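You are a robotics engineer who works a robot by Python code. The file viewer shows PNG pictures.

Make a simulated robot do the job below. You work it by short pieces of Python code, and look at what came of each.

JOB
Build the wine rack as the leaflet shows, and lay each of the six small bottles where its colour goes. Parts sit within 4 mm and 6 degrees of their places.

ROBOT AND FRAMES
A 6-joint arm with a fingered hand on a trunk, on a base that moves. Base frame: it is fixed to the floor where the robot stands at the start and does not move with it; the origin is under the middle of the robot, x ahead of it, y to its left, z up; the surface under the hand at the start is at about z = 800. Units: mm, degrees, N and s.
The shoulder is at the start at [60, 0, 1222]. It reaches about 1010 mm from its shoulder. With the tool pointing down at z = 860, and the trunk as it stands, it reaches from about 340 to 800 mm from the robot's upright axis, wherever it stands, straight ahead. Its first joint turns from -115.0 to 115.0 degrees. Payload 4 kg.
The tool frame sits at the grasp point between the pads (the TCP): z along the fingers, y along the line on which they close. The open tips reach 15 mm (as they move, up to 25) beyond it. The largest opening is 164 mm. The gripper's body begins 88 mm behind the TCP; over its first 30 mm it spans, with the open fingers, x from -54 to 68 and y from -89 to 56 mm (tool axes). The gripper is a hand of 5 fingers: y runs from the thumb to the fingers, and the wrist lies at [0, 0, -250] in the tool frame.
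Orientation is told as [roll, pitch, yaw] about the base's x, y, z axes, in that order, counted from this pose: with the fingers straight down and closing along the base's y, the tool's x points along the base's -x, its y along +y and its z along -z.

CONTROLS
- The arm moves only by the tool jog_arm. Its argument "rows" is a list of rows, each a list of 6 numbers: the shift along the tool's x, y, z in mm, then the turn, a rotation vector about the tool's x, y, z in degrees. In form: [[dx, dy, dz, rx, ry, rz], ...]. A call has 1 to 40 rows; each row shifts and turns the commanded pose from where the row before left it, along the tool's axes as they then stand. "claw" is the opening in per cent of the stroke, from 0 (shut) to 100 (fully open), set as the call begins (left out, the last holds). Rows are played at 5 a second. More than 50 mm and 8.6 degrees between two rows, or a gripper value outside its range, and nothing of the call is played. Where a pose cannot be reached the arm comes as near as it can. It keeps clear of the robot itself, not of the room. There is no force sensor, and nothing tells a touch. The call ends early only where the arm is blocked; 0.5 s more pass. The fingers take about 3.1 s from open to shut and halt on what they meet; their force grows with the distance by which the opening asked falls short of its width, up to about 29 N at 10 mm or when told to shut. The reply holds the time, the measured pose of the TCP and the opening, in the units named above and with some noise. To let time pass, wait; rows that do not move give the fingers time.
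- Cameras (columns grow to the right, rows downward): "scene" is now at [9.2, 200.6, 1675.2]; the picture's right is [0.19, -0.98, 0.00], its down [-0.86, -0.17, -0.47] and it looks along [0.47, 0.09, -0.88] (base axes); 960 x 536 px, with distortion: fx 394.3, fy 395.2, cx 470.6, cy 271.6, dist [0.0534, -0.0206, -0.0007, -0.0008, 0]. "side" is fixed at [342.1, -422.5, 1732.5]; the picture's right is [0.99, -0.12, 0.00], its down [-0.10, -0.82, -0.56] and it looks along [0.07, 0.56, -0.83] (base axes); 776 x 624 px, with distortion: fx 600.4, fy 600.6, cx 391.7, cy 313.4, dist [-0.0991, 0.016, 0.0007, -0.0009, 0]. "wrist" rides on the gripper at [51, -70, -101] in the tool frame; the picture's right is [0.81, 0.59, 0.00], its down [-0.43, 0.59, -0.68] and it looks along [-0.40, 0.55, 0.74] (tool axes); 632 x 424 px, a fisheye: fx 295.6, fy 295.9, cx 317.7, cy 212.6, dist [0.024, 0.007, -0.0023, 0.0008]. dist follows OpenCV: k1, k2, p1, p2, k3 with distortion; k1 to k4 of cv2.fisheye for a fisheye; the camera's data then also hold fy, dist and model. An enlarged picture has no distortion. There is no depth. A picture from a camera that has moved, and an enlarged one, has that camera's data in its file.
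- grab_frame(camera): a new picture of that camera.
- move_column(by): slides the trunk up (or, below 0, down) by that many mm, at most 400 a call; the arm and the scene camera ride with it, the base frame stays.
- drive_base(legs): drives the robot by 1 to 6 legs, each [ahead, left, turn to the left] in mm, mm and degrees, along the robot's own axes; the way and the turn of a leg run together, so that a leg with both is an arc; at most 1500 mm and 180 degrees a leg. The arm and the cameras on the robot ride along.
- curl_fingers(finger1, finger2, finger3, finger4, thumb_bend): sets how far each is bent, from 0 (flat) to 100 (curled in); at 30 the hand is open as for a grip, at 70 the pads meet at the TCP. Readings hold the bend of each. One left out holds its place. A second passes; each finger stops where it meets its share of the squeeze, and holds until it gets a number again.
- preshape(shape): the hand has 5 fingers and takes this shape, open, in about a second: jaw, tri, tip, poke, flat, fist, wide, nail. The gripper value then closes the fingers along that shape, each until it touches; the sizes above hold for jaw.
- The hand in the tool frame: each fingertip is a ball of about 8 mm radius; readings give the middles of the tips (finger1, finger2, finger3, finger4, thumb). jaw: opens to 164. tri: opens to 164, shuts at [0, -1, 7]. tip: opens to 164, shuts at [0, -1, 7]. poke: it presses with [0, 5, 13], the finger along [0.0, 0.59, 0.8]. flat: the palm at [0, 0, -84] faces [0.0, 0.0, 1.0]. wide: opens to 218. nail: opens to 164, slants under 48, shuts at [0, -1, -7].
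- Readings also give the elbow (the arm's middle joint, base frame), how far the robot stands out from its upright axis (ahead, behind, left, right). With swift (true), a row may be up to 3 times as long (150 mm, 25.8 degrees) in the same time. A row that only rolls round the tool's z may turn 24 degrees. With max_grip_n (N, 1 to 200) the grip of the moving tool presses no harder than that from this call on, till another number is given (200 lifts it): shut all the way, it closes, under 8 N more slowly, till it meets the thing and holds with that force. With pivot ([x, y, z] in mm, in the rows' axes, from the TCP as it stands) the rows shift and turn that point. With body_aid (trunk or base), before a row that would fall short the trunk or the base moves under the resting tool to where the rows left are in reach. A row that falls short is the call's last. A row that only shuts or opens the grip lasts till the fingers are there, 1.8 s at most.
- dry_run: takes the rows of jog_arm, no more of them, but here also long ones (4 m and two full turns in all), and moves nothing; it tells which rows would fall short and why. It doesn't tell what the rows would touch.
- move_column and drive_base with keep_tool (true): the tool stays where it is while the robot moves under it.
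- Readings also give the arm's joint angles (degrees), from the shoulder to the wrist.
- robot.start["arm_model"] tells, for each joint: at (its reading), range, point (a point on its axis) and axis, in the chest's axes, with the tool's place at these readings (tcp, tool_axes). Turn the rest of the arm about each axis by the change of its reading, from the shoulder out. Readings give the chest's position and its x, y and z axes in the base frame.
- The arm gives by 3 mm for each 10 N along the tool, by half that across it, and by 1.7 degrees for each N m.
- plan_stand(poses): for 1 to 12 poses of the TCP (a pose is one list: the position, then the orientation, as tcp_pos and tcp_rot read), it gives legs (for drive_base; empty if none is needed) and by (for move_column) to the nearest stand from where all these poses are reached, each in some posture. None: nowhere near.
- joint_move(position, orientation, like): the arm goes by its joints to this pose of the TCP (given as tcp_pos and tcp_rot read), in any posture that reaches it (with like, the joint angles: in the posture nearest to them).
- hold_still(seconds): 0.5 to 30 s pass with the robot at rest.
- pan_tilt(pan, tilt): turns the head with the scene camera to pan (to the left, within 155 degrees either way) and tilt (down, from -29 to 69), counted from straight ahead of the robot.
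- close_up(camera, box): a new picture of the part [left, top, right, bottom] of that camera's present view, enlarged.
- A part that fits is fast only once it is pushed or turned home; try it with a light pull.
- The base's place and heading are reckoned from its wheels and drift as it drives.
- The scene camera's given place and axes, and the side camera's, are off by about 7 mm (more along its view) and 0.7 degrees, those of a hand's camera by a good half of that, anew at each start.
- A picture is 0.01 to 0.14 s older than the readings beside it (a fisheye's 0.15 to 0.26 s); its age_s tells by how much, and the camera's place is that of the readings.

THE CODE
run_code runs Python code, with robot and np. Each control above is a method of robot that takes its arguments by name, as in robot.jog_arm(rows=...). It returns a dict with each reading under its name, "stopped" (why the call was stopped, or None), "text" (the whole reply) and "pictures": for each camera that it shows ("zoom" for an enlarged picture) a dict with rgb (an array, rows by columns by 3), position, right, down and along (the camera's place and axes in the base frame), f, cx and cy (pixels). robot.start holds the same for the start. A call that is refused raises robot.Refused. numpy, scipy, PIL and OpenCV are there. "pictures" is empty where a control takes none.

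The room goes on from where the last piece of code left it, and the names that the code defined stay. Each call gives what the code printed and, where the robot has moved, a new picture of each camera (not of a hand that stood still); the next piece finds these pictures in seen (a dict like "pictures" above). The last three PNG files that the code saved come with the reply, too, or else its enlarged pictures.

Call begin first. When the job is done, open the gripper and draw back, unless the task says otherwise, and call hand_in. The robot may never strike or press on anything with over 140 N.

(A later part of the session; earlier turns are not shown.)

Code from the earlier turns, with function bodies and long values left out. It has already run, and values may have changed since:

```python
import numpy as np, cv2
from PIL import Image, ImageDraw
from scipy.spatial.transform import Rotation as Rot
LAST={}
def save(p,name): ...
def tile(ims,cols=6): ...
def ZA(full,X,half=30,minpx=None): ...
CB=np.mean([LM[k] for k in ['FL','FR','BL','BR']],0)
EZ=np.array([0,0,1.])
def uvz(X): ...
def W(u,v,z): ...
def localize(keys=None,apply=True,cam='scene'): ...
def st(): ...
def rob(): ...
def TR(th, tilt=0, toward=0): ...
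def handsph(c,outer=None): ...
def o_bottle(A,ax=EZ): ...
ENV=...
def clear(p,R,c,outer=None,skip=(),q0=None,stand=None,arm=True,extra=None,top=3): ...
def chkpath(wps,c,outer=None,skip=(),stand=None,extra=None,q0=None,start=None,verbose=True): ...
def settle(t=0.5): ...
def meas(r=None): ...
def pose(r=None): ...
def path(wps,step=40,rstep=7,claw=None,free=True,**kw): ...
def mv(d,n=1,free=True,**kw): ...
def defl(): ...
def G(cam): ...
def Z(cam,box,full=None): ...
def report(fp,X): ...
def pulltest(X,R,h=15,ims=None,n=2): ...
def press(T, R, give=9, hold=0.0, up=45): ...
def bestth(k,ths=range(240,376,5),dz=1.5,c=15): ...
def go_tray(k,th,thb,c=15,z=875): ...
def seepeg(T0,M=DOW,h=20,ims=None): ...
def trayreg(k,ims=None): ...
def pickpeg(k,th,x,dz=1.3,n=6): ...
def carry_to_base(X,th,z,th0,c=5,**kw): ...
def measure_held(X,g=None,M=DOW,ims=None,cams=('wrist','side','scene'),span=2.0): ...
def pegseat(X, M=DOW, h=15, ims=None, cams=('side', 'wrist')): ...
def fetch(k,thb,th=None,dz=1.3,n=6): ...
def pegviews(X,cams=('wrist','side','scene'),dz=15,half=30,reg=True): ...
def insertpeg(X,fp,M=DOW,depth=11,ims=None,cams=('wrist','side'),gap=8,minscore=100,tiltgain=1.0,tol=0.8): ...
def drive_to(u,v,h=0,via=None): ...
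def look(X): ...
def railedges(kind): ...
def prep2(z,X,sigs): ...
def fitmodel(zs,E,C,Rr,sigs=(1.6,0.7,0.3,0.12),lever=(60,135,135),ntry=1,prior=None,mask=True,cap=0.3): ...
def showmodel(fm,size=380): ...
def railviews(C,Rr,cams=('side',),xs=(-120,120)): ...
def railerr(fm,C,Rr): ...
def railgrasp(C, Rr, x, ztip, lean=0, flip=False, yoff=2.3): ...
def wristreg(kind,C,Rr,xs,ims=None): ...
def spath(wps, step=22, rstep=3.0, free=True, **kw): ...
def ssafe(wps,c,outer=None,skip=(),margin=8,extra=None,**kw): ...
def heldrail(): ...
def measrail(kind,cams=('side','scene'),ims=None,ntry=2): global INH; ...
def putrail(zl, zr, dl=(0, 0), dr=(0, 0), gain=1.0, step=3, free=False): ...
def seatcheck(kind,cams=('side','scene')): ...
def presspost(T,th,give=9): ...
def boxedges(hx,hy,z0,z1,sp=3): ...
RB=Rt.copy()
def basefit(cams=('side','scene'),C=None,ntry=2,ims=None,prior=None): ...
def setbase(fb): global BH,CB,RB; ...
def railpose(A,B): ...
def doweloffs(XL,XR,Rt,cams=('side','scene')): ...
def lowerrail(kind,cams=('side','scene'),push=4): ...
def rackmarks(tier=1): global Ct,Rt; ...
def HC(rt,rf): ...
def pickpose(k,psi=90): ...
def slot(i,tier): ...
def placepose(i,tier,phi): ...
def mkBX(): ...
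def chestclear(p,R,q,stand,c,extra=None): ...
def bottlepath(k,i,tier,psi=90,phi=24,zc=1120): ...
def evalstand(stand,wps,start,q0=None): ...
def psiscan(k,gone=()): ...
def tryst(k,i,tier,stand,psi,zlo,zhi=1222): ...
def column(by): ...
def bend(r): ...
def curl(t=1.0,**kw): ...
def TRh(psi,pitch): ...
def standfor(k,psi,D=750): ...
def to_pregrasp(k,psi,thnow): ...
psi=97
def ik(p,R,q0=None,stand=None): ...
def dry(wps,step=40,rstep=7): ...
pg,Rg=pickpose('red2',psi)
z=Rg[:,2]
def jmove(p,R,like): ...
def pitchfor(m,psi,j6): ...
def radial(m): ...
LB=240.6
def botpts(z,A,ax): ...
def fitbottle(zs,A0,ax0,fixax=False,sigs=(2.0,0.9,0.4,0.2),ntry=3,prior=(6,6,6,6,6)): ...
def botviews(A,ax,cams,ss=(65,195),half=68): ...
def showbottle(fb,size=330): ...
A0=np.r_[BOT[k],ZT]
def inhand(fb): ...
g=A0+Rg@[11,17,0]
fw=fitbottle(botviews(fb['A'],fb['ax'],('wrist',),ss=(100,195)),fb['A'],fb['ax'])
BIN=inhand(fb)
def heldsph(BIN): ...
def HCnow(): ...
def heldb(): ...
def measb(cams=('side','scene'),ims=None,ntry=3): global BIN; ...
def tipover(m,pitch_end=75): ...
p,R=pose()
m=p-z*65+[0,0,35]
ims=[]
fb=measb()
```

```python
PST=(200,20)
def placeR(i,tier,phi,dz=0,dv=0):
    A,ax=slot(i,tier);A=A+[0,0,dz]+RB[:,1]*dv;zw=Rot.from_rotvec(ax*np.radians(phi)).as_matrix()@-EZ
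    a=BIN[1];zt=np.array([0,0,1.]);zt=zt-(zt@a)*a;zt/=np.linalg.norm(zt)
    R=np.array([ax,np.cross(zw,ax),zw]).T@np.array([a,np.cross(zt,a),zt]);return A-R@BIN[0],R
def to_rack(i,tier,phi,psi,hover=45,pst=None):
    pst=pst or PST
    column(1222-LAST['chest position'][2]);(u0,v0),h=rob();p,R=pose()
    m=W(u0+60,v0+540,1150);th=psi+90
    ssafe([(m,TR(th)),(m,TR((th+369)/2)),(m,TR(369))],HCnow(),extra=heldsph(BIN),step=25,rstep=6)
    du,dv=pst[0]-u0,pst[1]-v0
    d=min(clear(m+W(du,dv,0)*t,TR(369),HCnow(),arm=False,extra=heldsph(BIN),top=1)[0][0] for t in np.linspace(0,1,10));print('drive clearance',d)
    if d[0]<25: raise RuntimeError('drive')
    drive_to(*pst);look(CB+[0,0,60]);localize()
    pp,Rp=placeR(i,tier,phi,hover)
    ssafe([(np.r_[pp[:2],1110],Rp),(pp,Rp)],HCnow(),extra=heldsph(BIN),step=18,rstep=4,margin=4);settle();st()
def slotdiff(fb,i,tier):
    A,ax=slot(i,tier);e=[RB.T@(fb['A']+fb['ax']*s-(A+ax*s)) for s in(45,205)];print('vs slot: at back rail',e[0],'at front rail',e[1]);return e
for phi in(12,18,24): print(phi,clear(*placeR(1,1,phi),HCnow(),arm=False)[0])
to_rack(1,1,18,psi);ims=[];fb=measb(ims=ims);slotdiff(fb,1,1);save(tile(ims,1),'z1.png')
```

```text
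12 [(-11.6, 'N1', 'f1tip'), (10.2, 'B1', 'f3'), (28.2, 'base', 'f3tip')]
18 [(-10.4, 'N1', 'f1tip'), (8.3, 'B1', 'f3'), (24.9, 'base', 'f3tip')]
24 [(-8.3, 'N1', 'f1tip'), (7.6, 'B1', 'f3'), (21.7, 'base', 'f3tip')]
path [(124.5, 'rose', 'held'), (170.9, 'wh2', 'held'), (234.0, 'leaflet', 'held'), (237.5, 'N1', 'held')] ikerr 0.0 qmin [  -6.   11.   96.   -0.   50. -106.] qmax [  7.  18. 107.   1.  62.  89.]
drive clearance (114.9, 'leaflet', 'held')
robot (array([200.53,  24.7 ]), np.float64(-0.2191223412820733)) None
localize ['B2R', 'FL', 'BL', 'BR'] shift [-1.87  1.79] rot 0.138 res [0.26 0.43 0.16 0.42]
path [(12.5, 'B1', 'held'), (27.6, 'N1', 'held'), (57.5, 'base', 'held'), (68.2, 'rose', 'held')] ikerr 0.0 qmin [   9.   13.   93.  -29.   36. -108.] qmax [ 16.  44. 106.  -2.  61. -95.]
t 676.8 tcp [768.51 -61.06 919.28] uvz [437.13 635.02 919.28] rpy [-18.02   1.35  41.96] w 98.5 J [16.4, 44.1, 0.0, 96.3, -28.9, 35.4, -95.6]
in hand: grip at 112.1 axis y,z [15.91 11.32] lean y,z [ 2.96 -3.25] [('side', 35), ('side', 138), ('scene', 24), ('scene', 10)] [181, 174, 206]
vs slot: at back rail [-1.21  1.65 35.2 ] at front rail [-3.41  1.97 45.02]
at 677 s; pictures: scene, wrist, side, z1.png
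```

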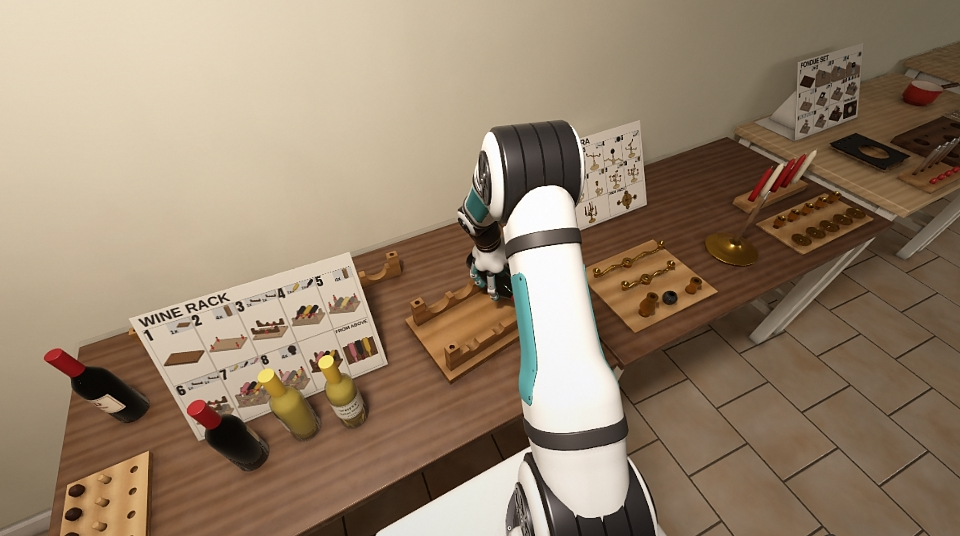

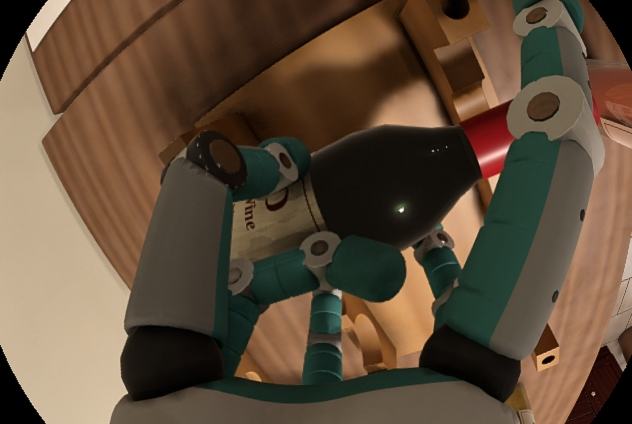

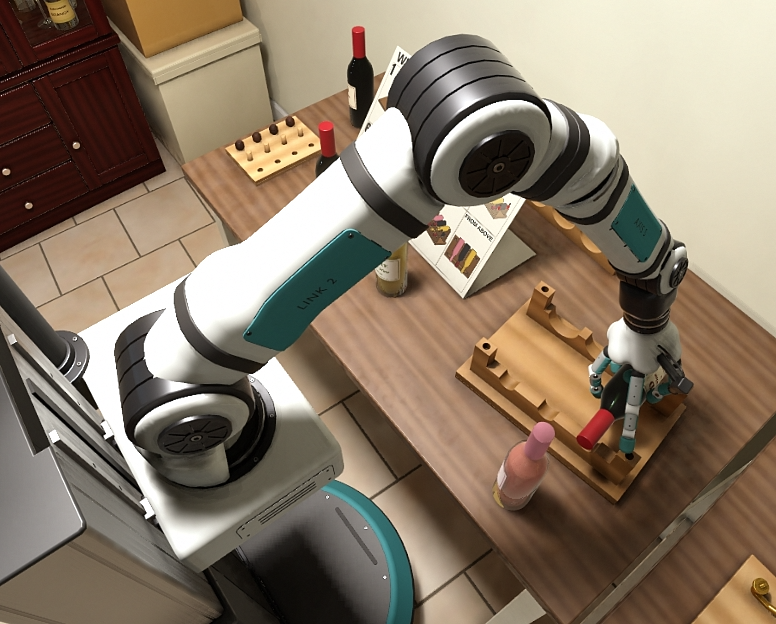

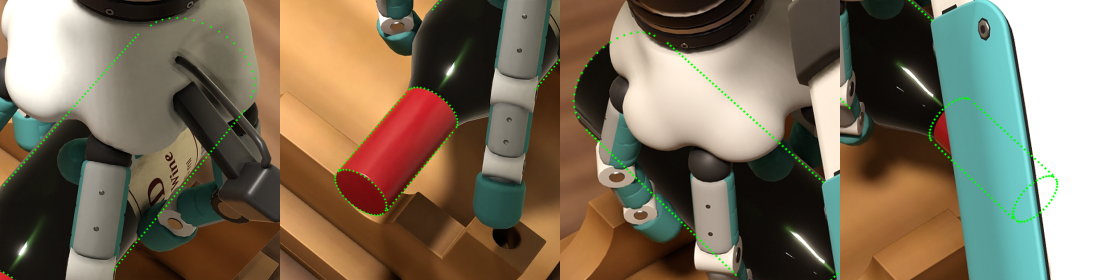

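```python
import inspect, os
import linecache
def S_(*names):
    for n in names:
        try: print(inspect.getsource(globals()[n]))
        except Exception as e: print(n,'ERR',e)
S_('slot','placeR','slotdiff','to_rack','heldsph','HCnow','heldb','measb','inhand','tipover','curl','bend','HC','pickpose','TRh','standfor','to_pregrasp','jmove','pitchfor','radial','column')
print(os.listdir('.')[:10], len(os.listdir('.')))
```

```text
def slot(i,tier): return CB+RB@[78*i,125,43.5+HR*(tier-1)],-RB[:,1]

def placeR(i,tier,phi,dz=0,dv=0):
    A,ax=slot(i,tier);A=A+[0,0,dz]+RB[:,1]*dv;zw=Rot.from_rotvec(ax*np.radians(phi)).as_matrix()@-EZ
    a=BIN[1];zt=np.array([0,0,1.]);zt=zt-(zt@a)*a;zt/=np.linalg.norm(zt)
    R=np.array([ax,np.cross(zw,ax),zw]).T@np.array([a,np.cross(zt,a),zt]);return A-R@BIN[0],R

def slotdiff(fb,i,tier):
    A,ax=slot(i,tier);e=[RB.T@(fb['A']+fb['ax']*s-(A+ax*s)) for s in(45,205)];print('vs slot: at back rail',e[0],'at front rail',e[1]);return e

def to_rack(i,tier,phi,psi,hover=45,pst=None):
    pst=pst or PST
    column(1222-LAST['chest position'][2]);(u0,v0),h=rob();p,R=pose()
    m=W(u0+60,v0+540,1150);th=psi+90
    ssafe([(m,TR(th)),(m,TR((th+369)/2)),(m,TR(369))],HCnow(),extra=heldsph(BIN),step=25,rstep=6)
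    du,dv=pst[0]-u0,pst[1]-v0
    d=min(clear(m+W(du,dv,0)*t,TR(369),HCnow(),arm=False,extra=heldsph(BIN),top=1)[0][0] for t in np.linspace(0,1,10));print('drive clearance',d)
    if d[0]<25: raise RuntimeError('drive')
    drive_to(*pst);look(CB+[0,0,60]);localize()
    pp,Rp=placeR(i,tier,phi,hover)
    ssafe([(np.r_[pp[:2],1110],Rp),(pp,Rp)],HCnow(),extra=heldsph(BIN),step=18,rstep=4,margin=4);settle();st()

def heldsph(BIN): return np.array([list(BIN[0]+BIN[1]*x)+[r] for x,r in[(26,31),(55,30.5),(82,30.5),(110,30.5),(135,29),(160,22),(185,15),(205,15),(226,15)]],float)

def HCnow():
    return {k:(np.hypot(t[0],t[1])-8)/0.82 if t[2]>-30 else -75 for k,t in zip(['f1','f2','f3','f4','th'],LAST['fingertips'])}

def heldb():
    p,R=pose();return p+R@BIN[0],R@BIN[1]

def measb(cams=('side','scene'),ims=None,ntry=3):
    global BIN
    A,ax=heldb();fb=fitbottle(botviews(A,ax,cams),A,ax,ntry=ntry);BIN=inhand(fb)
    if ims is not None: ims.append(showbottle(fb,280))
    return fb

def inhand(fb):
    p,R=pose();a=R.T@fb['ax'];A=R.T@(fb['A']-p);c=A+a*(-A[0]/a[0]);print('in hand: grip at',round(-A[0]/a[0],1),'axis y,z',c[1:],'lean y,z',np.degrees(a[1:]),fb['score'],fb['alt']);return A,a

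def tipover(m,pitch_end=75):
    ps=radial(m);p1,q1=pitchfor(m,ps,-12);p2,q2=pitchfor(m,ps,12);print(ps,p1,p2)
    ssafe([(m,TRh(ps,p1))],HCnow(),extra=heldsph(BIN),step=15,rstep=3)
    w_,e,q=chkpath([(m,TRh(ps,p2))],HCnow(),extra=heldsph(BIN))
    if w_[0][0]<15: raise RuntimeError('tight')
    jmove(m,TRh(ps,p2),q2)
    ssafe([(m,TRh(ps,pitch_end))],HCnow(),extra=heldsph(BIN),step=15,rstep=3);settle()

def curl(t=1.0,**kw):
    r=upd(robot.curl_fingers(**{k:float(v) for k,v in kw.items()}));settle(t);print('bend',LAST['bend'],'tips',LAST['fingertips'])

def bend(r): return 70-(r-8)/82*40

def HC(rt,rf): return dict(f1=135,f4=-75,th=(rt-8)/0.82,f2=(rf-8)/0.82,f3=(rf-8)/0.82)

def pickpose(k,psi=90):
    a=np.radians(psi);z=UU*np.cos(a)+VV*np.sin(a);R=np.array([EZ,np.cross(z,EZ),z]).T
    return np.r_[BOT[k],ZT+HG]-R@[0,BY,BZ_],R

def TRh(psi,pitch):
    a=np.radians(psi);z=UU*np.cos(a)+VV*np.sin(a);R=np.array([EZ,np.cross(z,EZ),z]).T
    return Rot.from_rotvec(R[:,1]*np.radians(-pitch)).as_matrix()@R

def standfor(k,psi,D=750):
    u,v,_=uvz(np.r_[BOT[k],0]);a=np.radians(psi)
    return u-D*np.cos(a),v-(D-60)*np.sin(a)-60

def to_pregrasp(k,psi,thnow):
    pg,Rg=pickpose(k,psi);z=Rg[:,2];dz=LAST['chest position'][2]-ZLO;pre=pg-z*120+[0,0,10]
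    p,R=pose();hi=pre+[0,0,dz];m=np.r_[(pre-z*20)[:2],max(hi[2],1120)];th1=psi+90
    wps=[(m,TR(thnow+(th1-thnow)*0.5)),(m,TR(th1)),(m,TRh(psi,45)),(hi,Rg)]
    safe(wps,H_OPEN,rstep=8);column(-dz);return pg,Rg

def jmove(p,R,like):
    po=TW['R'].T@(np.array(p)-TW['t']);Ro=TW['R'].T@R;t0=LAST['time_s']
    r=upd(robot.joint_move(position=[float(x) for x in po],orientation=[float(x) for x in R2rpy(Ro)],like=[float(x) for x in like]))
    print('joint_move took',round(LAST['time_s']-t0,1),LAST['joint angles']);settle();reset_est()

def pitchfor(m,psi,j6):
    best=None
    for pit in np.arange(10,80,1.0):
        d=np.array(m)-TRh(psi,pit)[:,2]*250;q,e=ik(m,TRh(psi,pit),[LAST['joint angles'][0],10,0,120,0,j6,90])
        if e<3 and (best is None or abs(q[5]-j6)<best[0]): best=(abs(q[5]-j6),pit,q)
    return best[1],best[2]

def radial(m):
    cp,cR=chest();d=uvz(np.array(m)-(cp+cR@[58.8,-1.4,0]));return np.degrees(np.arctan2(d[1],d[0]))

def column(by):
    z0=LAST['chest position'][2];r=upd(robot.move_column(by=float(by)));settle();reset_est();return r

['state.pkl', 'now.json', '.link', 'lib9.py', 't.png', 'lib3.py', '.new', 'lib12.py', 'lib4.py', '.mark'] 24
at 677 s; pictures: none, as the robot has not moved
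```

```python
st();print(LAST['bend'],LAST['fingertips'])
fs={c:G(c) for c in ('wrist','side','scene')}
A,ax=heldb()
zs=ZA(fs['side'],CB+[0,0,70],230)
Image.fromarray(zs['rgb']).save('a.png');Image.fromarray(fs['wrist']['rgb']).resize((1264,848)).save('b.png');Image.fromarray(fs['scene']['rgb']).save('c.png')
print(BIN)
```

```text
t 676.8 tcp [768.51 -61.06 919.28] uvz [437.13 635.02 919.28] rpy [-18.02   1.35  41.96] w 98.5 J [16.4, 44.1, 0.0, 96.3, -28.9, 35.4, -95.6]
[4.0, 46.0, 47.0, 100.0, 63.0] [[110.0, -35.9, -10.0], [28.0, 49.0, 11.8], [-25.8, 48.6, 11.7], [20.2, 5.7, -46.4], [0.4, -20.6, 6.1]]
(array([-111.75,   10.13,   17.67]), array([ 1.  ,  0.05, -0.06]))
at 677 s; pictures: a.png, b.png, c.png
```

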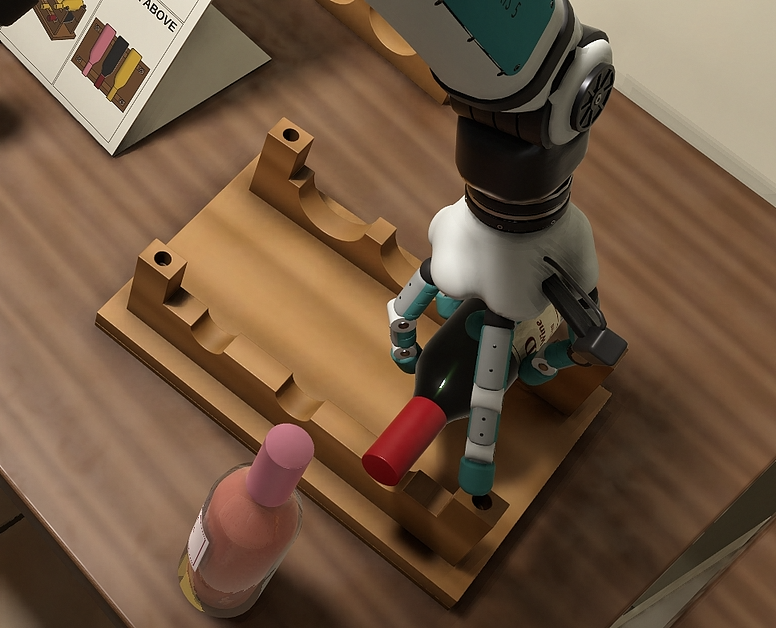

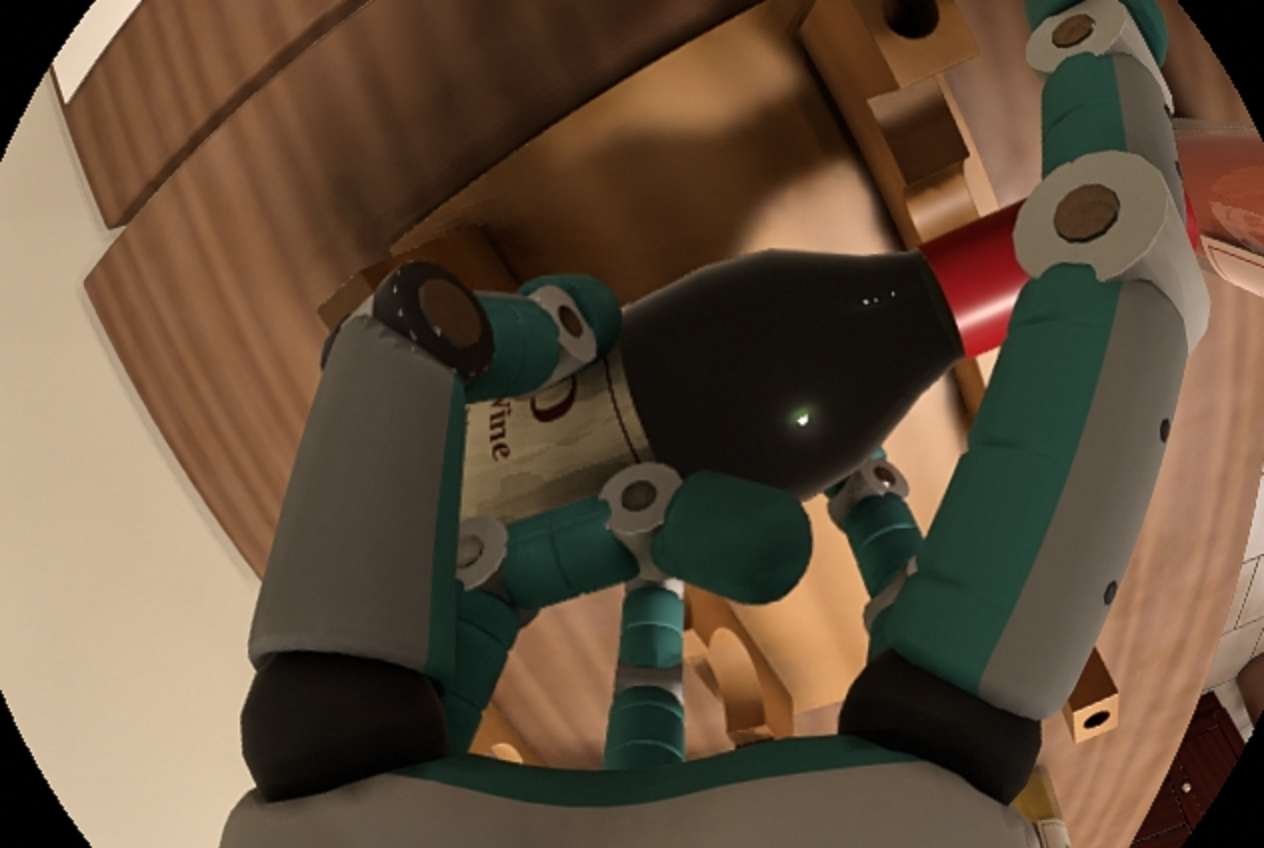

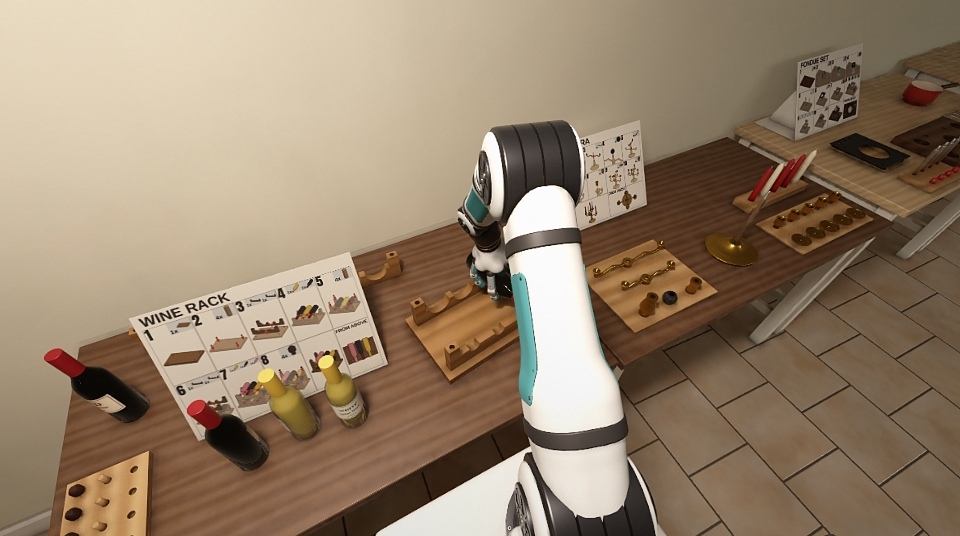

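```python
a_=np.array([1,np.radians(3.2),np.radians(0.4)]);a_/=np.linalg.norm(a_)
BIN=(np.array([0,12.2,7.6])-a_*110.2,a_)
ims=[];fb=measb(('wrist','side'),ims);slotdiff(fb,1,1)
Image.fromarray(ims[0]).save('a.png')
print(ENV.keys())
for phi in (10,14,18,24,30,36):
    pp,Rp=placeR(1,1,phi);row=[]
    for c1 in (135,100,80,60,50,40):
        c=HCnow();c['f1']=c1
        S,N=handsph(c);S1=S[[n.startswith('f1') for n in N]]
        db=(o_bottle(*BIN)(S1[:,:3])-S1[:,3]).min()
        X=S1[:,:3]@Rp.T+pp;d=min((f(X)-S1[:,3]).min() for f in ENV.values())
        row.append((c1,round(d),round(db)))
    c=HCnow();c['f1']=-75
    print(phi,row,clear(pp,Rp,c,arm=False)[0])
```

```text
in hand: grip at 111.1 axis y,z [16.65 10.48] lean y,z [ 2.26 -3.62] [('wrist', 8), ('wrist', 58), ('side', 47), ('side', 150)] [262, 194, 254]
vs slot: at back rail [-2.82  0.56 35.18] at front rail [-3.48  0.97 46.58]
dict_keys(['table', 'wall', 'leaflet', 'base', 'tray', 'other', 'rose', 'red1', 'wh1', 'wh2', 'red3', 'B2', 'N2', 'd4', 'd5', 'd6', 'd7', 'c0', 'c1', 'c2', 'c3', 'B1', 'N1'])
10 [(135, -11, 36), (100, -10, 25), (80, 0, 14), (60, 7, 3), (50, 10, 0), (40, 15, -8)] [(14.4, 'B1', 'f3tip'), (31.0, 'base', 'f2tip'), (31.6, 'N1', 'f2')]
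14 [(135, -9, 36), (100, -10, 25), (80, 0, 14), (60, 9, 3), (50, 12, 0), (40, 17, -8)] [(13.5, 'B1', 'f3tip'), (29.1, 'base', 'f2tip'), (31.0, 'N1', 'f2')]
18 [(135, -9, 36), (100, -10, 25), (80, 1, 14), (60, 10, 3), (50, 14, 0), (40, 19, -8)] [(12.0, 'B1', 'f3'), (27.2, 'base', 'f2tip'), (30.4, 'N1', 'f2')]
24 [(135, -6, 36), (100, -10, 25), (80, 4, 14), (60, 12, 3), (50, 16, 0), (40, 22, -8)] [(9.9, 'B1', 'f3'), (24.4, 'base', 'f2tip'), (29.8, 'N1', 'f2')]
30 [(135, -2, 36), (100, -9, 25), (80, 6, 14), (60, 14, 3), (50, 18, 0), (40, 25, -8)] [(8.8, 'B1', 'f3'), (21.8, 'base', 'f2tip'), (29.1, 'N1', 'f2')]
36 [(135, 1, 36), (100, -7, 25), (80, 7, 14), (60, 17, 3), (50, 21, 0), (40, 27, -8)] [(8.7, 'B1', 'f3'), (19.3, 'base', 'f2tip'), (28.2, 'N1', 'f2')]
at 677 s; pictures: a.png
```

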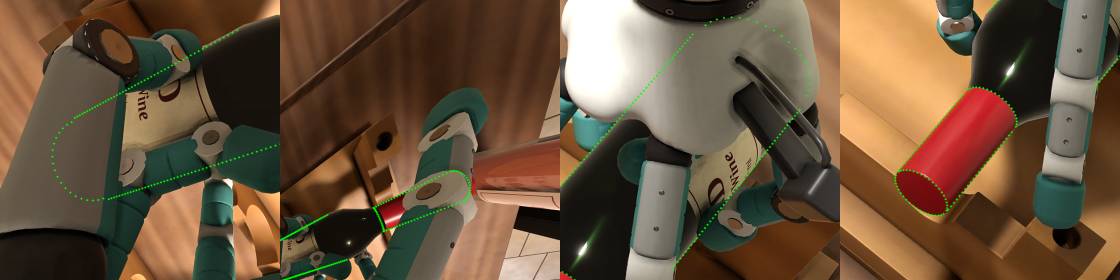

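```python
curl(1.0,finger1=44)
pp,Rp=placeR(1,1,22,14)
p1,_=placeR(1,1,22,35)
ssafe([(p1,Rp),(pp,Rp)],HCnow(),extra=None,step=6,rstep=2,margin=4);settle();st()
ims=[];fb=measb(('wrist','side'),ims);slotdiff(fb,1,1)
print(LAST['fingertips'])
Image.fromarray(ims[0]).save('a.png')
Image.fromarray(ZA(G('side'),CB+RB@[78,0,50],140)['rgb']).save('b.png')
```

```text
bend [36.0, 46.0, 48.0, 100.0, 62.0] tips [[74.0, -23.7, 7.6], [27.9, 47.8, 12.0], [-25.1, 46.0, 11.5], [20.2, 5.7, -46.4], [0.4, -21.9, 4.4]]
path [(1.1, 'N1', 'f1tip'), (18.3, 'B1', 'f3tip'), (39.7, 'base', 'f2tip'), (61.8, 'table', 'f2tip')] ikerr 0.1 qmin [ 16.  43. 100. -42.  28. -84.] qmax [ 16.  46. 101. -40.  29. -81.]
Traceback (most recent call last):
  File "code98", line 4, in <module>
    ssafe([(p1,Rp),(pp,Rp)],HCnow(),extra=None,step=6,rstep=2,margin=4);settle();st()
    ~~~~~^^^^^^^^^^^^^^^^^^^^^^^^^^^^^^^^^^^^^^^^^^^^^^^^^^^^^^^^^^^^^^
  File "code64", line 20, in ssafe
    if w_[0][0]<margin or e>3: raise RuntimeError('unsafe path')
                               ^^^^^^^^^^^^^^^^^^^^^^^^^^^^^^^^^
RuntimeError: unsafe path
at 679 s; pictures: scene, wrist, side
```

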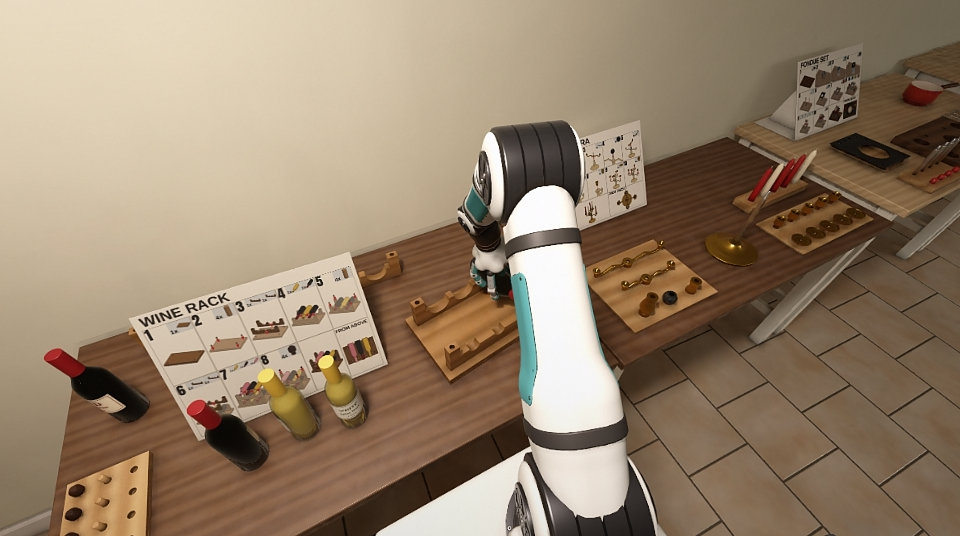

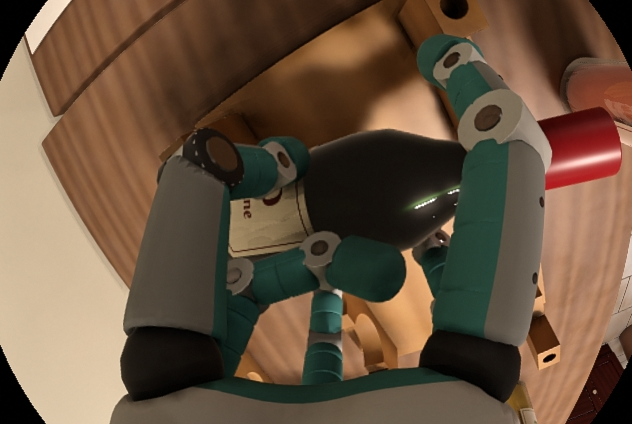

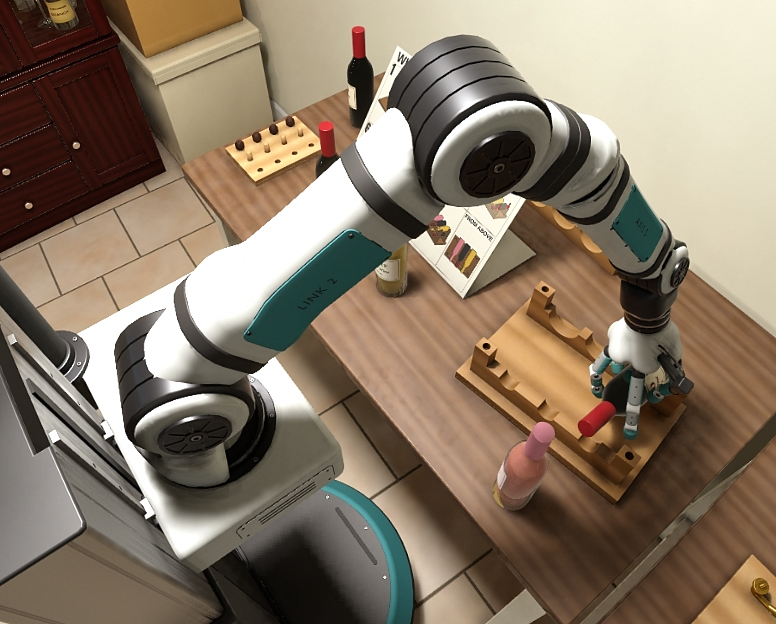

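```python
print(LAST['bend'],LAST['fingertips'])
A,ax=heldb();p,R=pose()
zs=botviews(A,ax,('wrist','side'),ss=(130,200),half=70)
best=None
for lz in (-8,-14,-20,-26):
    a_=np.array([np.cos(np.radians(lz)),0.04,np.sin(np.radians(lz))]);a_/=np.linalg.norm(a_)
    A_=np.array([0,15,11.])-a_*111
    fb=fitbottle(zs,p+R@A_,R@a_,ntry=2);inhand(fb)
    if best is None or max(fb['alt'])>max(best['alt']): best=fb
fb=best;slotdiff(fb,1,1)
Image.fromarray(showbottle(fb,330)).save('a.png')
Image.fromarray(ZA(G('side'),CB+RB@[78,0,80],140)['rgb']).save('b.png')
Image.fromarray(G('wrist')['rgb']).resize((1264,848)).save('c.png')
```

```text
[36.0, 46.0, 48.0, 100.0, 62.0] [[74.0, -23.7, 7.6], [27.9, 47.8, 12.0], [-25.1, 46.0, 11.5], [20.2, 5.7, -46.4], [0.4, -21.9, 4.4]]
in hand: grip at 120.7 axis y,z [18.06 21.18] lean y,z [  4.61 -15.54] [('wrist', 23), ('wrist', 55), ('side', 144), ('side', 132)] [140, 342]
in hand: grip at 111.6 axis y,z [15.61 10.4 ] lean y,z [  3.04 -15.79] [('wrist', 15), ('wrist', 42), ('side', 138), ('side', 129)] [325, 325]
in hand: grip at 106.7 axis y,z [15.01  9.84] lean y,z [  2.25 -17.71] [('wrist', 12), ('wrist', 37), ('side', 134), ('side', 125)] [309, 247]
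in hand: grip at 103.0 axis y,z [20.67 26.44] lean y,z [ -2.65 -28.42] [('wrist', 27), ('wrist', 70), ('side', 112), ('side', 95)] [296, 278]
vs slot: at back rail [7.19 7.27 9.93] at front rail [-10.36  13.57  50.8 ]
at 679 s; pictures: a.png, b.png, c.png
```

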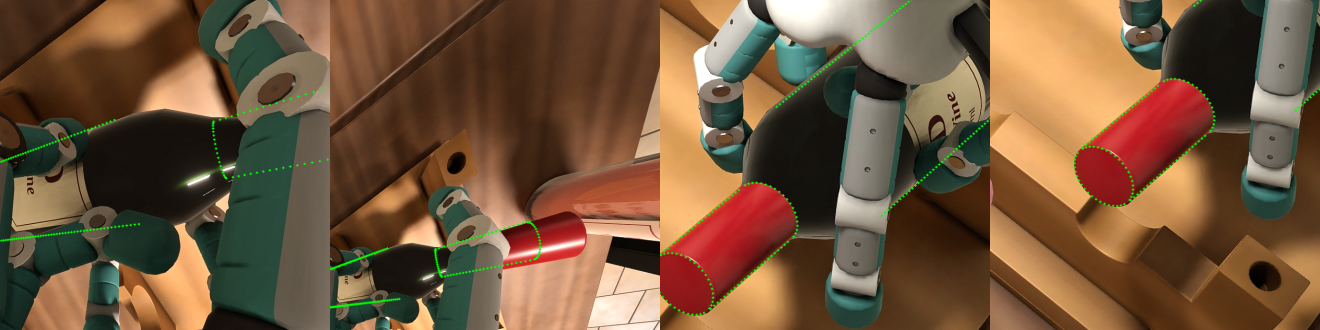

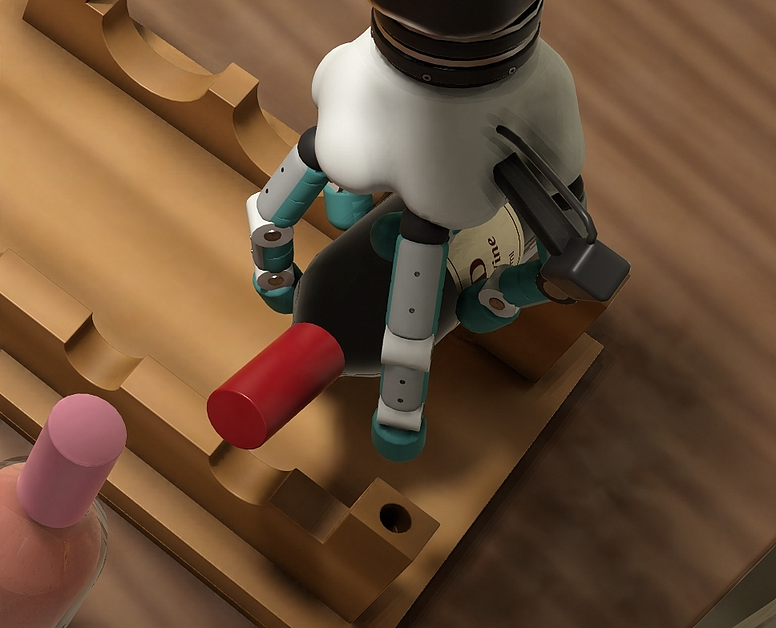

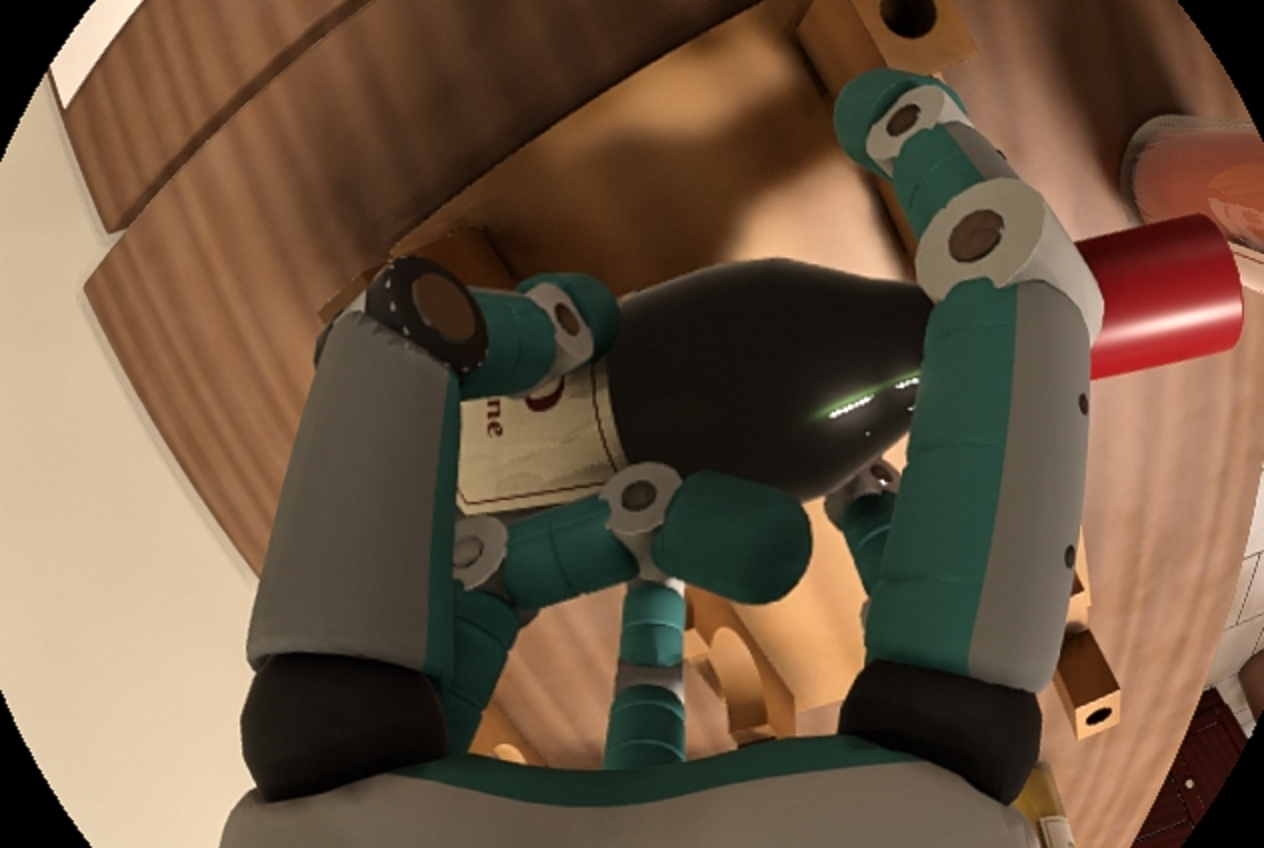

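```python
fw=G('wrist');fsd=G('side');p,R=pose()
zw=Z('wrist',[520,80,632,220],fw);zs_=ZA(fsd,fb['A']+fb['ax']*210,60)
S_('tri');
Image.fromarray(zw['rgb']).save('a.png');Image.fromarray(zs_['rgb']).save('b.png');print(zw['rgb'].shape,zs_['rgb'].shape)
```

```text
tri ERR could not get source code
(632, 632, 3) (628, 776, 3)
at 679 s; pictures: a.png, b.png
```

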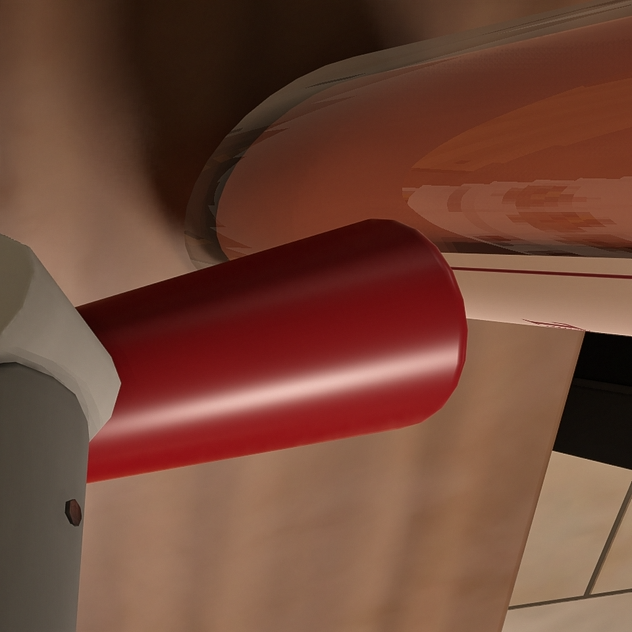

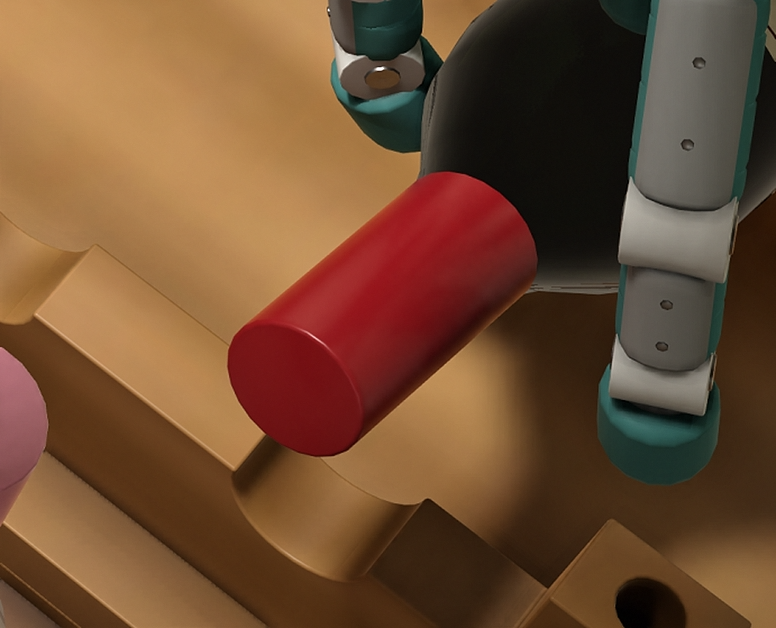

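```python
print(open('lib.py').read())
def rayz(z,uv):
    d=z['along']+z['right']*(uv[0]-z['cx'])/z['f']+z['down']*(uv[1]-z['cy'])/z['f'];return z['position'],d/np.linalg.norm(d)
def tri2(obs):
    A=np.zeros((3,3));b=np.zeros(3);L=[rayz(z,uv) for z,uv in obs]
    for o,d in L: M=np.eye(3)-np.outer(d,d);A+=M;b+=M@o
    X=np.linalg.solve(A,b);return X,[np.linalg.norm(np.cross(X-o,d)) for o,d in L]
T,e=tri2([(zw,(398,322)),(zs_,(296,389))]);print(R.T@(T-p),e)
Tt=R.T@(T-p);c=np.array([0,15,10.]);a_=(Tt-c)/np.linalg.norm(Tt-c)
A_=Tt-a_*LB
zs=botviews(p+R@A_,R@a_,('wrist','side'),ss=(130,215),half=55)
fb=fitbottle(zs,p+R@A_,R@a_,ntry=3,sigs=(1.2,0.7,0.4,0.2),prior=(4,4,4,4,4));inhand(fb);slotdiff(fb,1,1)
Image.fromarray(showbottle(fb,380)).save('a.png')
```

```text
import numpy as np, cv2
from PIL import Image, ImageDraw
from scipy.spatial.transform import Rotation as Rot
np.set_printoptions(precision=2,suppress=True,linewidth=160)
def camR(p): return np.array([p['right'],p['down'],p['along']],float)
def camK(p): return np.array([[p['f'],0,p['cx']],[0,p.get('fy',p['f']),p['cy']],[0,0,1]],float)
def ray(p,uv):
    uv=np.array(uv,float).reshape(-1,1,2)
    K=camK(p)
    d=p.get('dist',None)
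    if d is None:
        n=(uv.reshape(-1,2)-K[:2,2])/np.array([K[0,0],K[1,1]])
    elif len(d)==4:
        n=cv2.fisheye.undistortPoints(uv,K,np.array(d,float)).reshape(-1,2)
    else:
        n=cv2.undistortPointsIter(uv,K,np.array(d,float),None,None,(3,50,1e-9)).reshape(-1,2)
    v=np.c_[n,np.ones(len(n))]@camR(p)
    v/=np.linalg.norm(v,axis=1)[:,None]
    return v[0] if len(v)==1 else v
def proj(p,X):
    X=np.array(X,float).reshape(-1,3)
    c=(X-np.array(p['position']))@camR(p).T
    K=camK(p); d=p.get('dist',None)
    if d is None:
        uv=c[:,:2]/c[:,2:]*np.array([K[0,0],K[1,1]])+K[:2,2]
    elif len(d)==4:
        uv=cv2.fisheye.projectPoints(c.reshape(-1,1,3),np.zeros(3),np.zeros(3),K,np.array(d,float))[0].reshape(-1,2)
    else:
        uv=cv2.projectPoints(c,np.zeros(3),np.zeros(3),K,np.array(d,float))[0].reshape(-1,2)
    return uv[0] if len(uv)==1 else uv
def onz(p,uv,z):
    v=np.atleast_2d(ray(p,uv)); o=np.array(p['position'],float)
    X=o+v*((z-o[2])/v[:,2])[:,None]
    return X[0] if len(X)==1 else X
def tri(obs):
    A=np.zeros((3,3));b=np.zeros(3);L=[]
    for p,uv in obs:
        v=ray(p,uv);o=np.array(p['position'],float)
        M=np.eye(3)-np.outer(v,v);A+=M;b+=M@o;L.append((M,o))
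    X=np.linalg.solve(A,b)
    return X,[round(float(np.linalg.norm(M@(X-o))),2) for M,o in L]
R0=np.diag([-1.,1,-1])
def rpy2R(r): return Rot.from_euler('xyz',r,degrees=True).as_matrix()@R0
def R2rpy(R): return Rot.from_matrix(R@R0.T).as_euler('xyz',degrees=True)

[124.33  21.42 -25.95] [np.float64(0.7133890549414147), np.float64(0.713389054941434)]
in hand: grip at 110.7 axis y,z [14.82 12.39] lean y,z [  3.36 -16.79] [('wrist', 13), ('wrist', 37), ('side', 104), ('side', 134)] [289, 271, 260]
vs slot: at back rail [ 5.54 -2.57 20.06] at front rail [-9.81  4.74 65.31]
at 679 s; pictures: a.png
```

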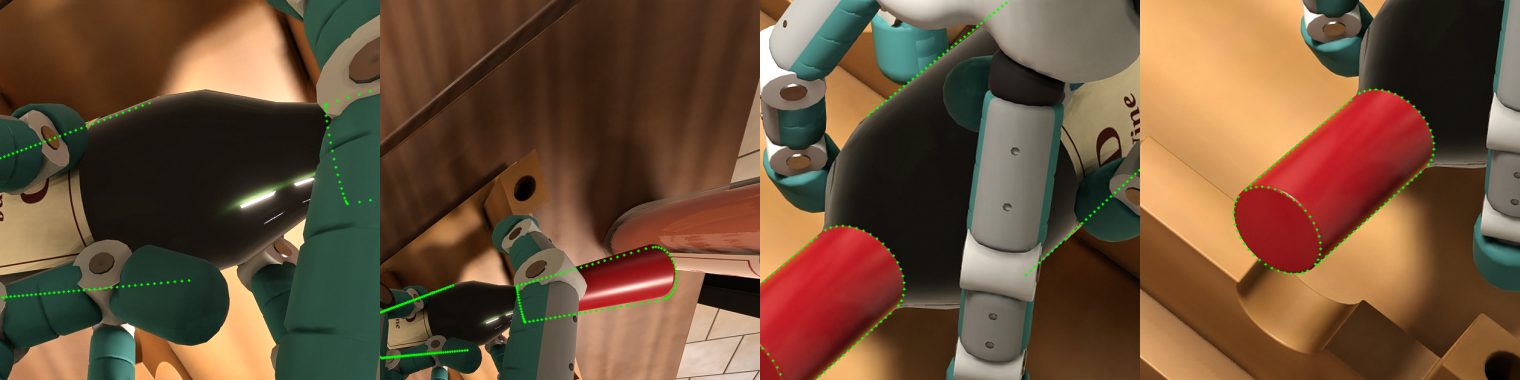

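```python
a_=np.array([1,np.radians(3.3),0.0]);a_/=np.linalg.norm(a_)
BIN=(np.array([0,14.8,12.4])-a_*110.7,a_)
p,R=pose()
pp,Rp=placeR(1,1,18,0);print('to go',RB.T@(pp-p),np.degrees(Rot.from_matrix(Rp@R.T).as_rotvec()))
for dz in (30,20,10,0):
    c=HCnow();o1=clear(pp+[0,0,dz],Rp,c,arm=False)[0];c['f1']=65;print(dz,o1[:2],clear(pp+[0,0,dz],Rp,c,arm=False)[0][:2])
path([(pp+[0,0,20],Rp)],step=4,rstep=2,free=False);settle();st();print(LAST['bend'],LAST['fingertips'],defl())
def measb2(leans=(0,),cams=('wrist','side'),ims=None):
    p,R=pose();c=BIN[0]+BIN[1]*(-BIN[0][0]/BIN[1][0]);g=-BIN[0][0]/BIN[1][0];best=None;zs=None
    for lz in leans:
        a_=np.array([np.cos(np.radians(lz)),BIN[1][1],np.sin(np.radians(lz))]);a_/=np.linalg.norm(a_);A_=c-a_*g
        if zs is None: zs=botviews(p+R@A_,R@a_,cams,ss=(125,212),half=60)
        fb=fitbottle(zs,p+R@A_,R@a_,ntry=2,sigs=(1.6,0.8,0.4,0.2),prior=(4,4,4,5,5));inhand(fb)
        if best is None or max(fb['alt'])>max(best['alt']): best=fb
    if ims is not None: ims.append(showbottle(best,360))
    return best
ims=[];fb=measb2((-14,-17,-11),ims=ims);slotdiff(fb,1,1);Image.fromarray(ims[0]).save('a.png')
```

```text
to go [  0.76  -0.53 -38.64] [ 0.25 -0.21  0.1 ]
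30 [(6.8, 'N1', 'f1tip'), (28.0, 'B1', 'f3tip')] [(20.5, 'N1', 'f1tip'), (28.0, 'B1', 'f3tip')]
20 [(3.1, 'N1', 'f1tip'), (21.6, 'B1', 'f3tip')] [(16.9, 'N1', 'f1tip'), (21.6, 'B1', 'f3tip')]
10 [(3.0, 'N1', 'f1tip'), (16.9, 'B1', 'f3tip')] [(12.6, 'N1', 'f1'), (16.9, 'B1', 'f3tip')]
0 [(2.7, 'N1', 'f1'), (11.3, 'B1', 'f3')] [(11.3, 'B1', 'f3'), (11.3, 'N1', 'f1')]
t 680.7 tcp [768.57 -61.98 900.64] uvz [437.96 634.61 900.64] rpy [-17.97   1.02  42.05] w 59.1 J [16.6, 45.9, 0.0, 96.4, -30.6, 33.1, -94.0]
[36.0, 46.0, 47.0, 100.0, 63.0] [[74.0, -23.7, 7.6], [28.7, 49.6, 11.8], [-24.5, 48.8, 11.0], [20.2, 5.7, -46.4], [0.3, -19.4, 3.5]] [-1.13 -0.35  1.06]
in hand: grip at 110.7 axis y,z [15.56 10.08] lean y,z [  2.29 -13.02] [('wrist', 14), ('wrist', 90), ('side', 106), ('side', 132)] [334, 343]
in hand: grip at 110.1 axis y,z [16.34 12.78] lean y,z [  1.86 -14.32] [('wrist', 15), ('wrist', 89), ('side', 102), ('side', 134)] [341, 199]
in hand: grip at 110.3 axis y,z [16.29 11.4 ] lean y,z [  1.9  -13.66] [('wrist', 16), ('wrist', 90), ('side', 110), ('side', 134)] [308, 350]
vs slot: at back rail [ 1.68 -2.34  5.21] at front rail [-6.65  2.32 42.61]
at 681 s; pictures: scene, wrist, side, a.png
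```

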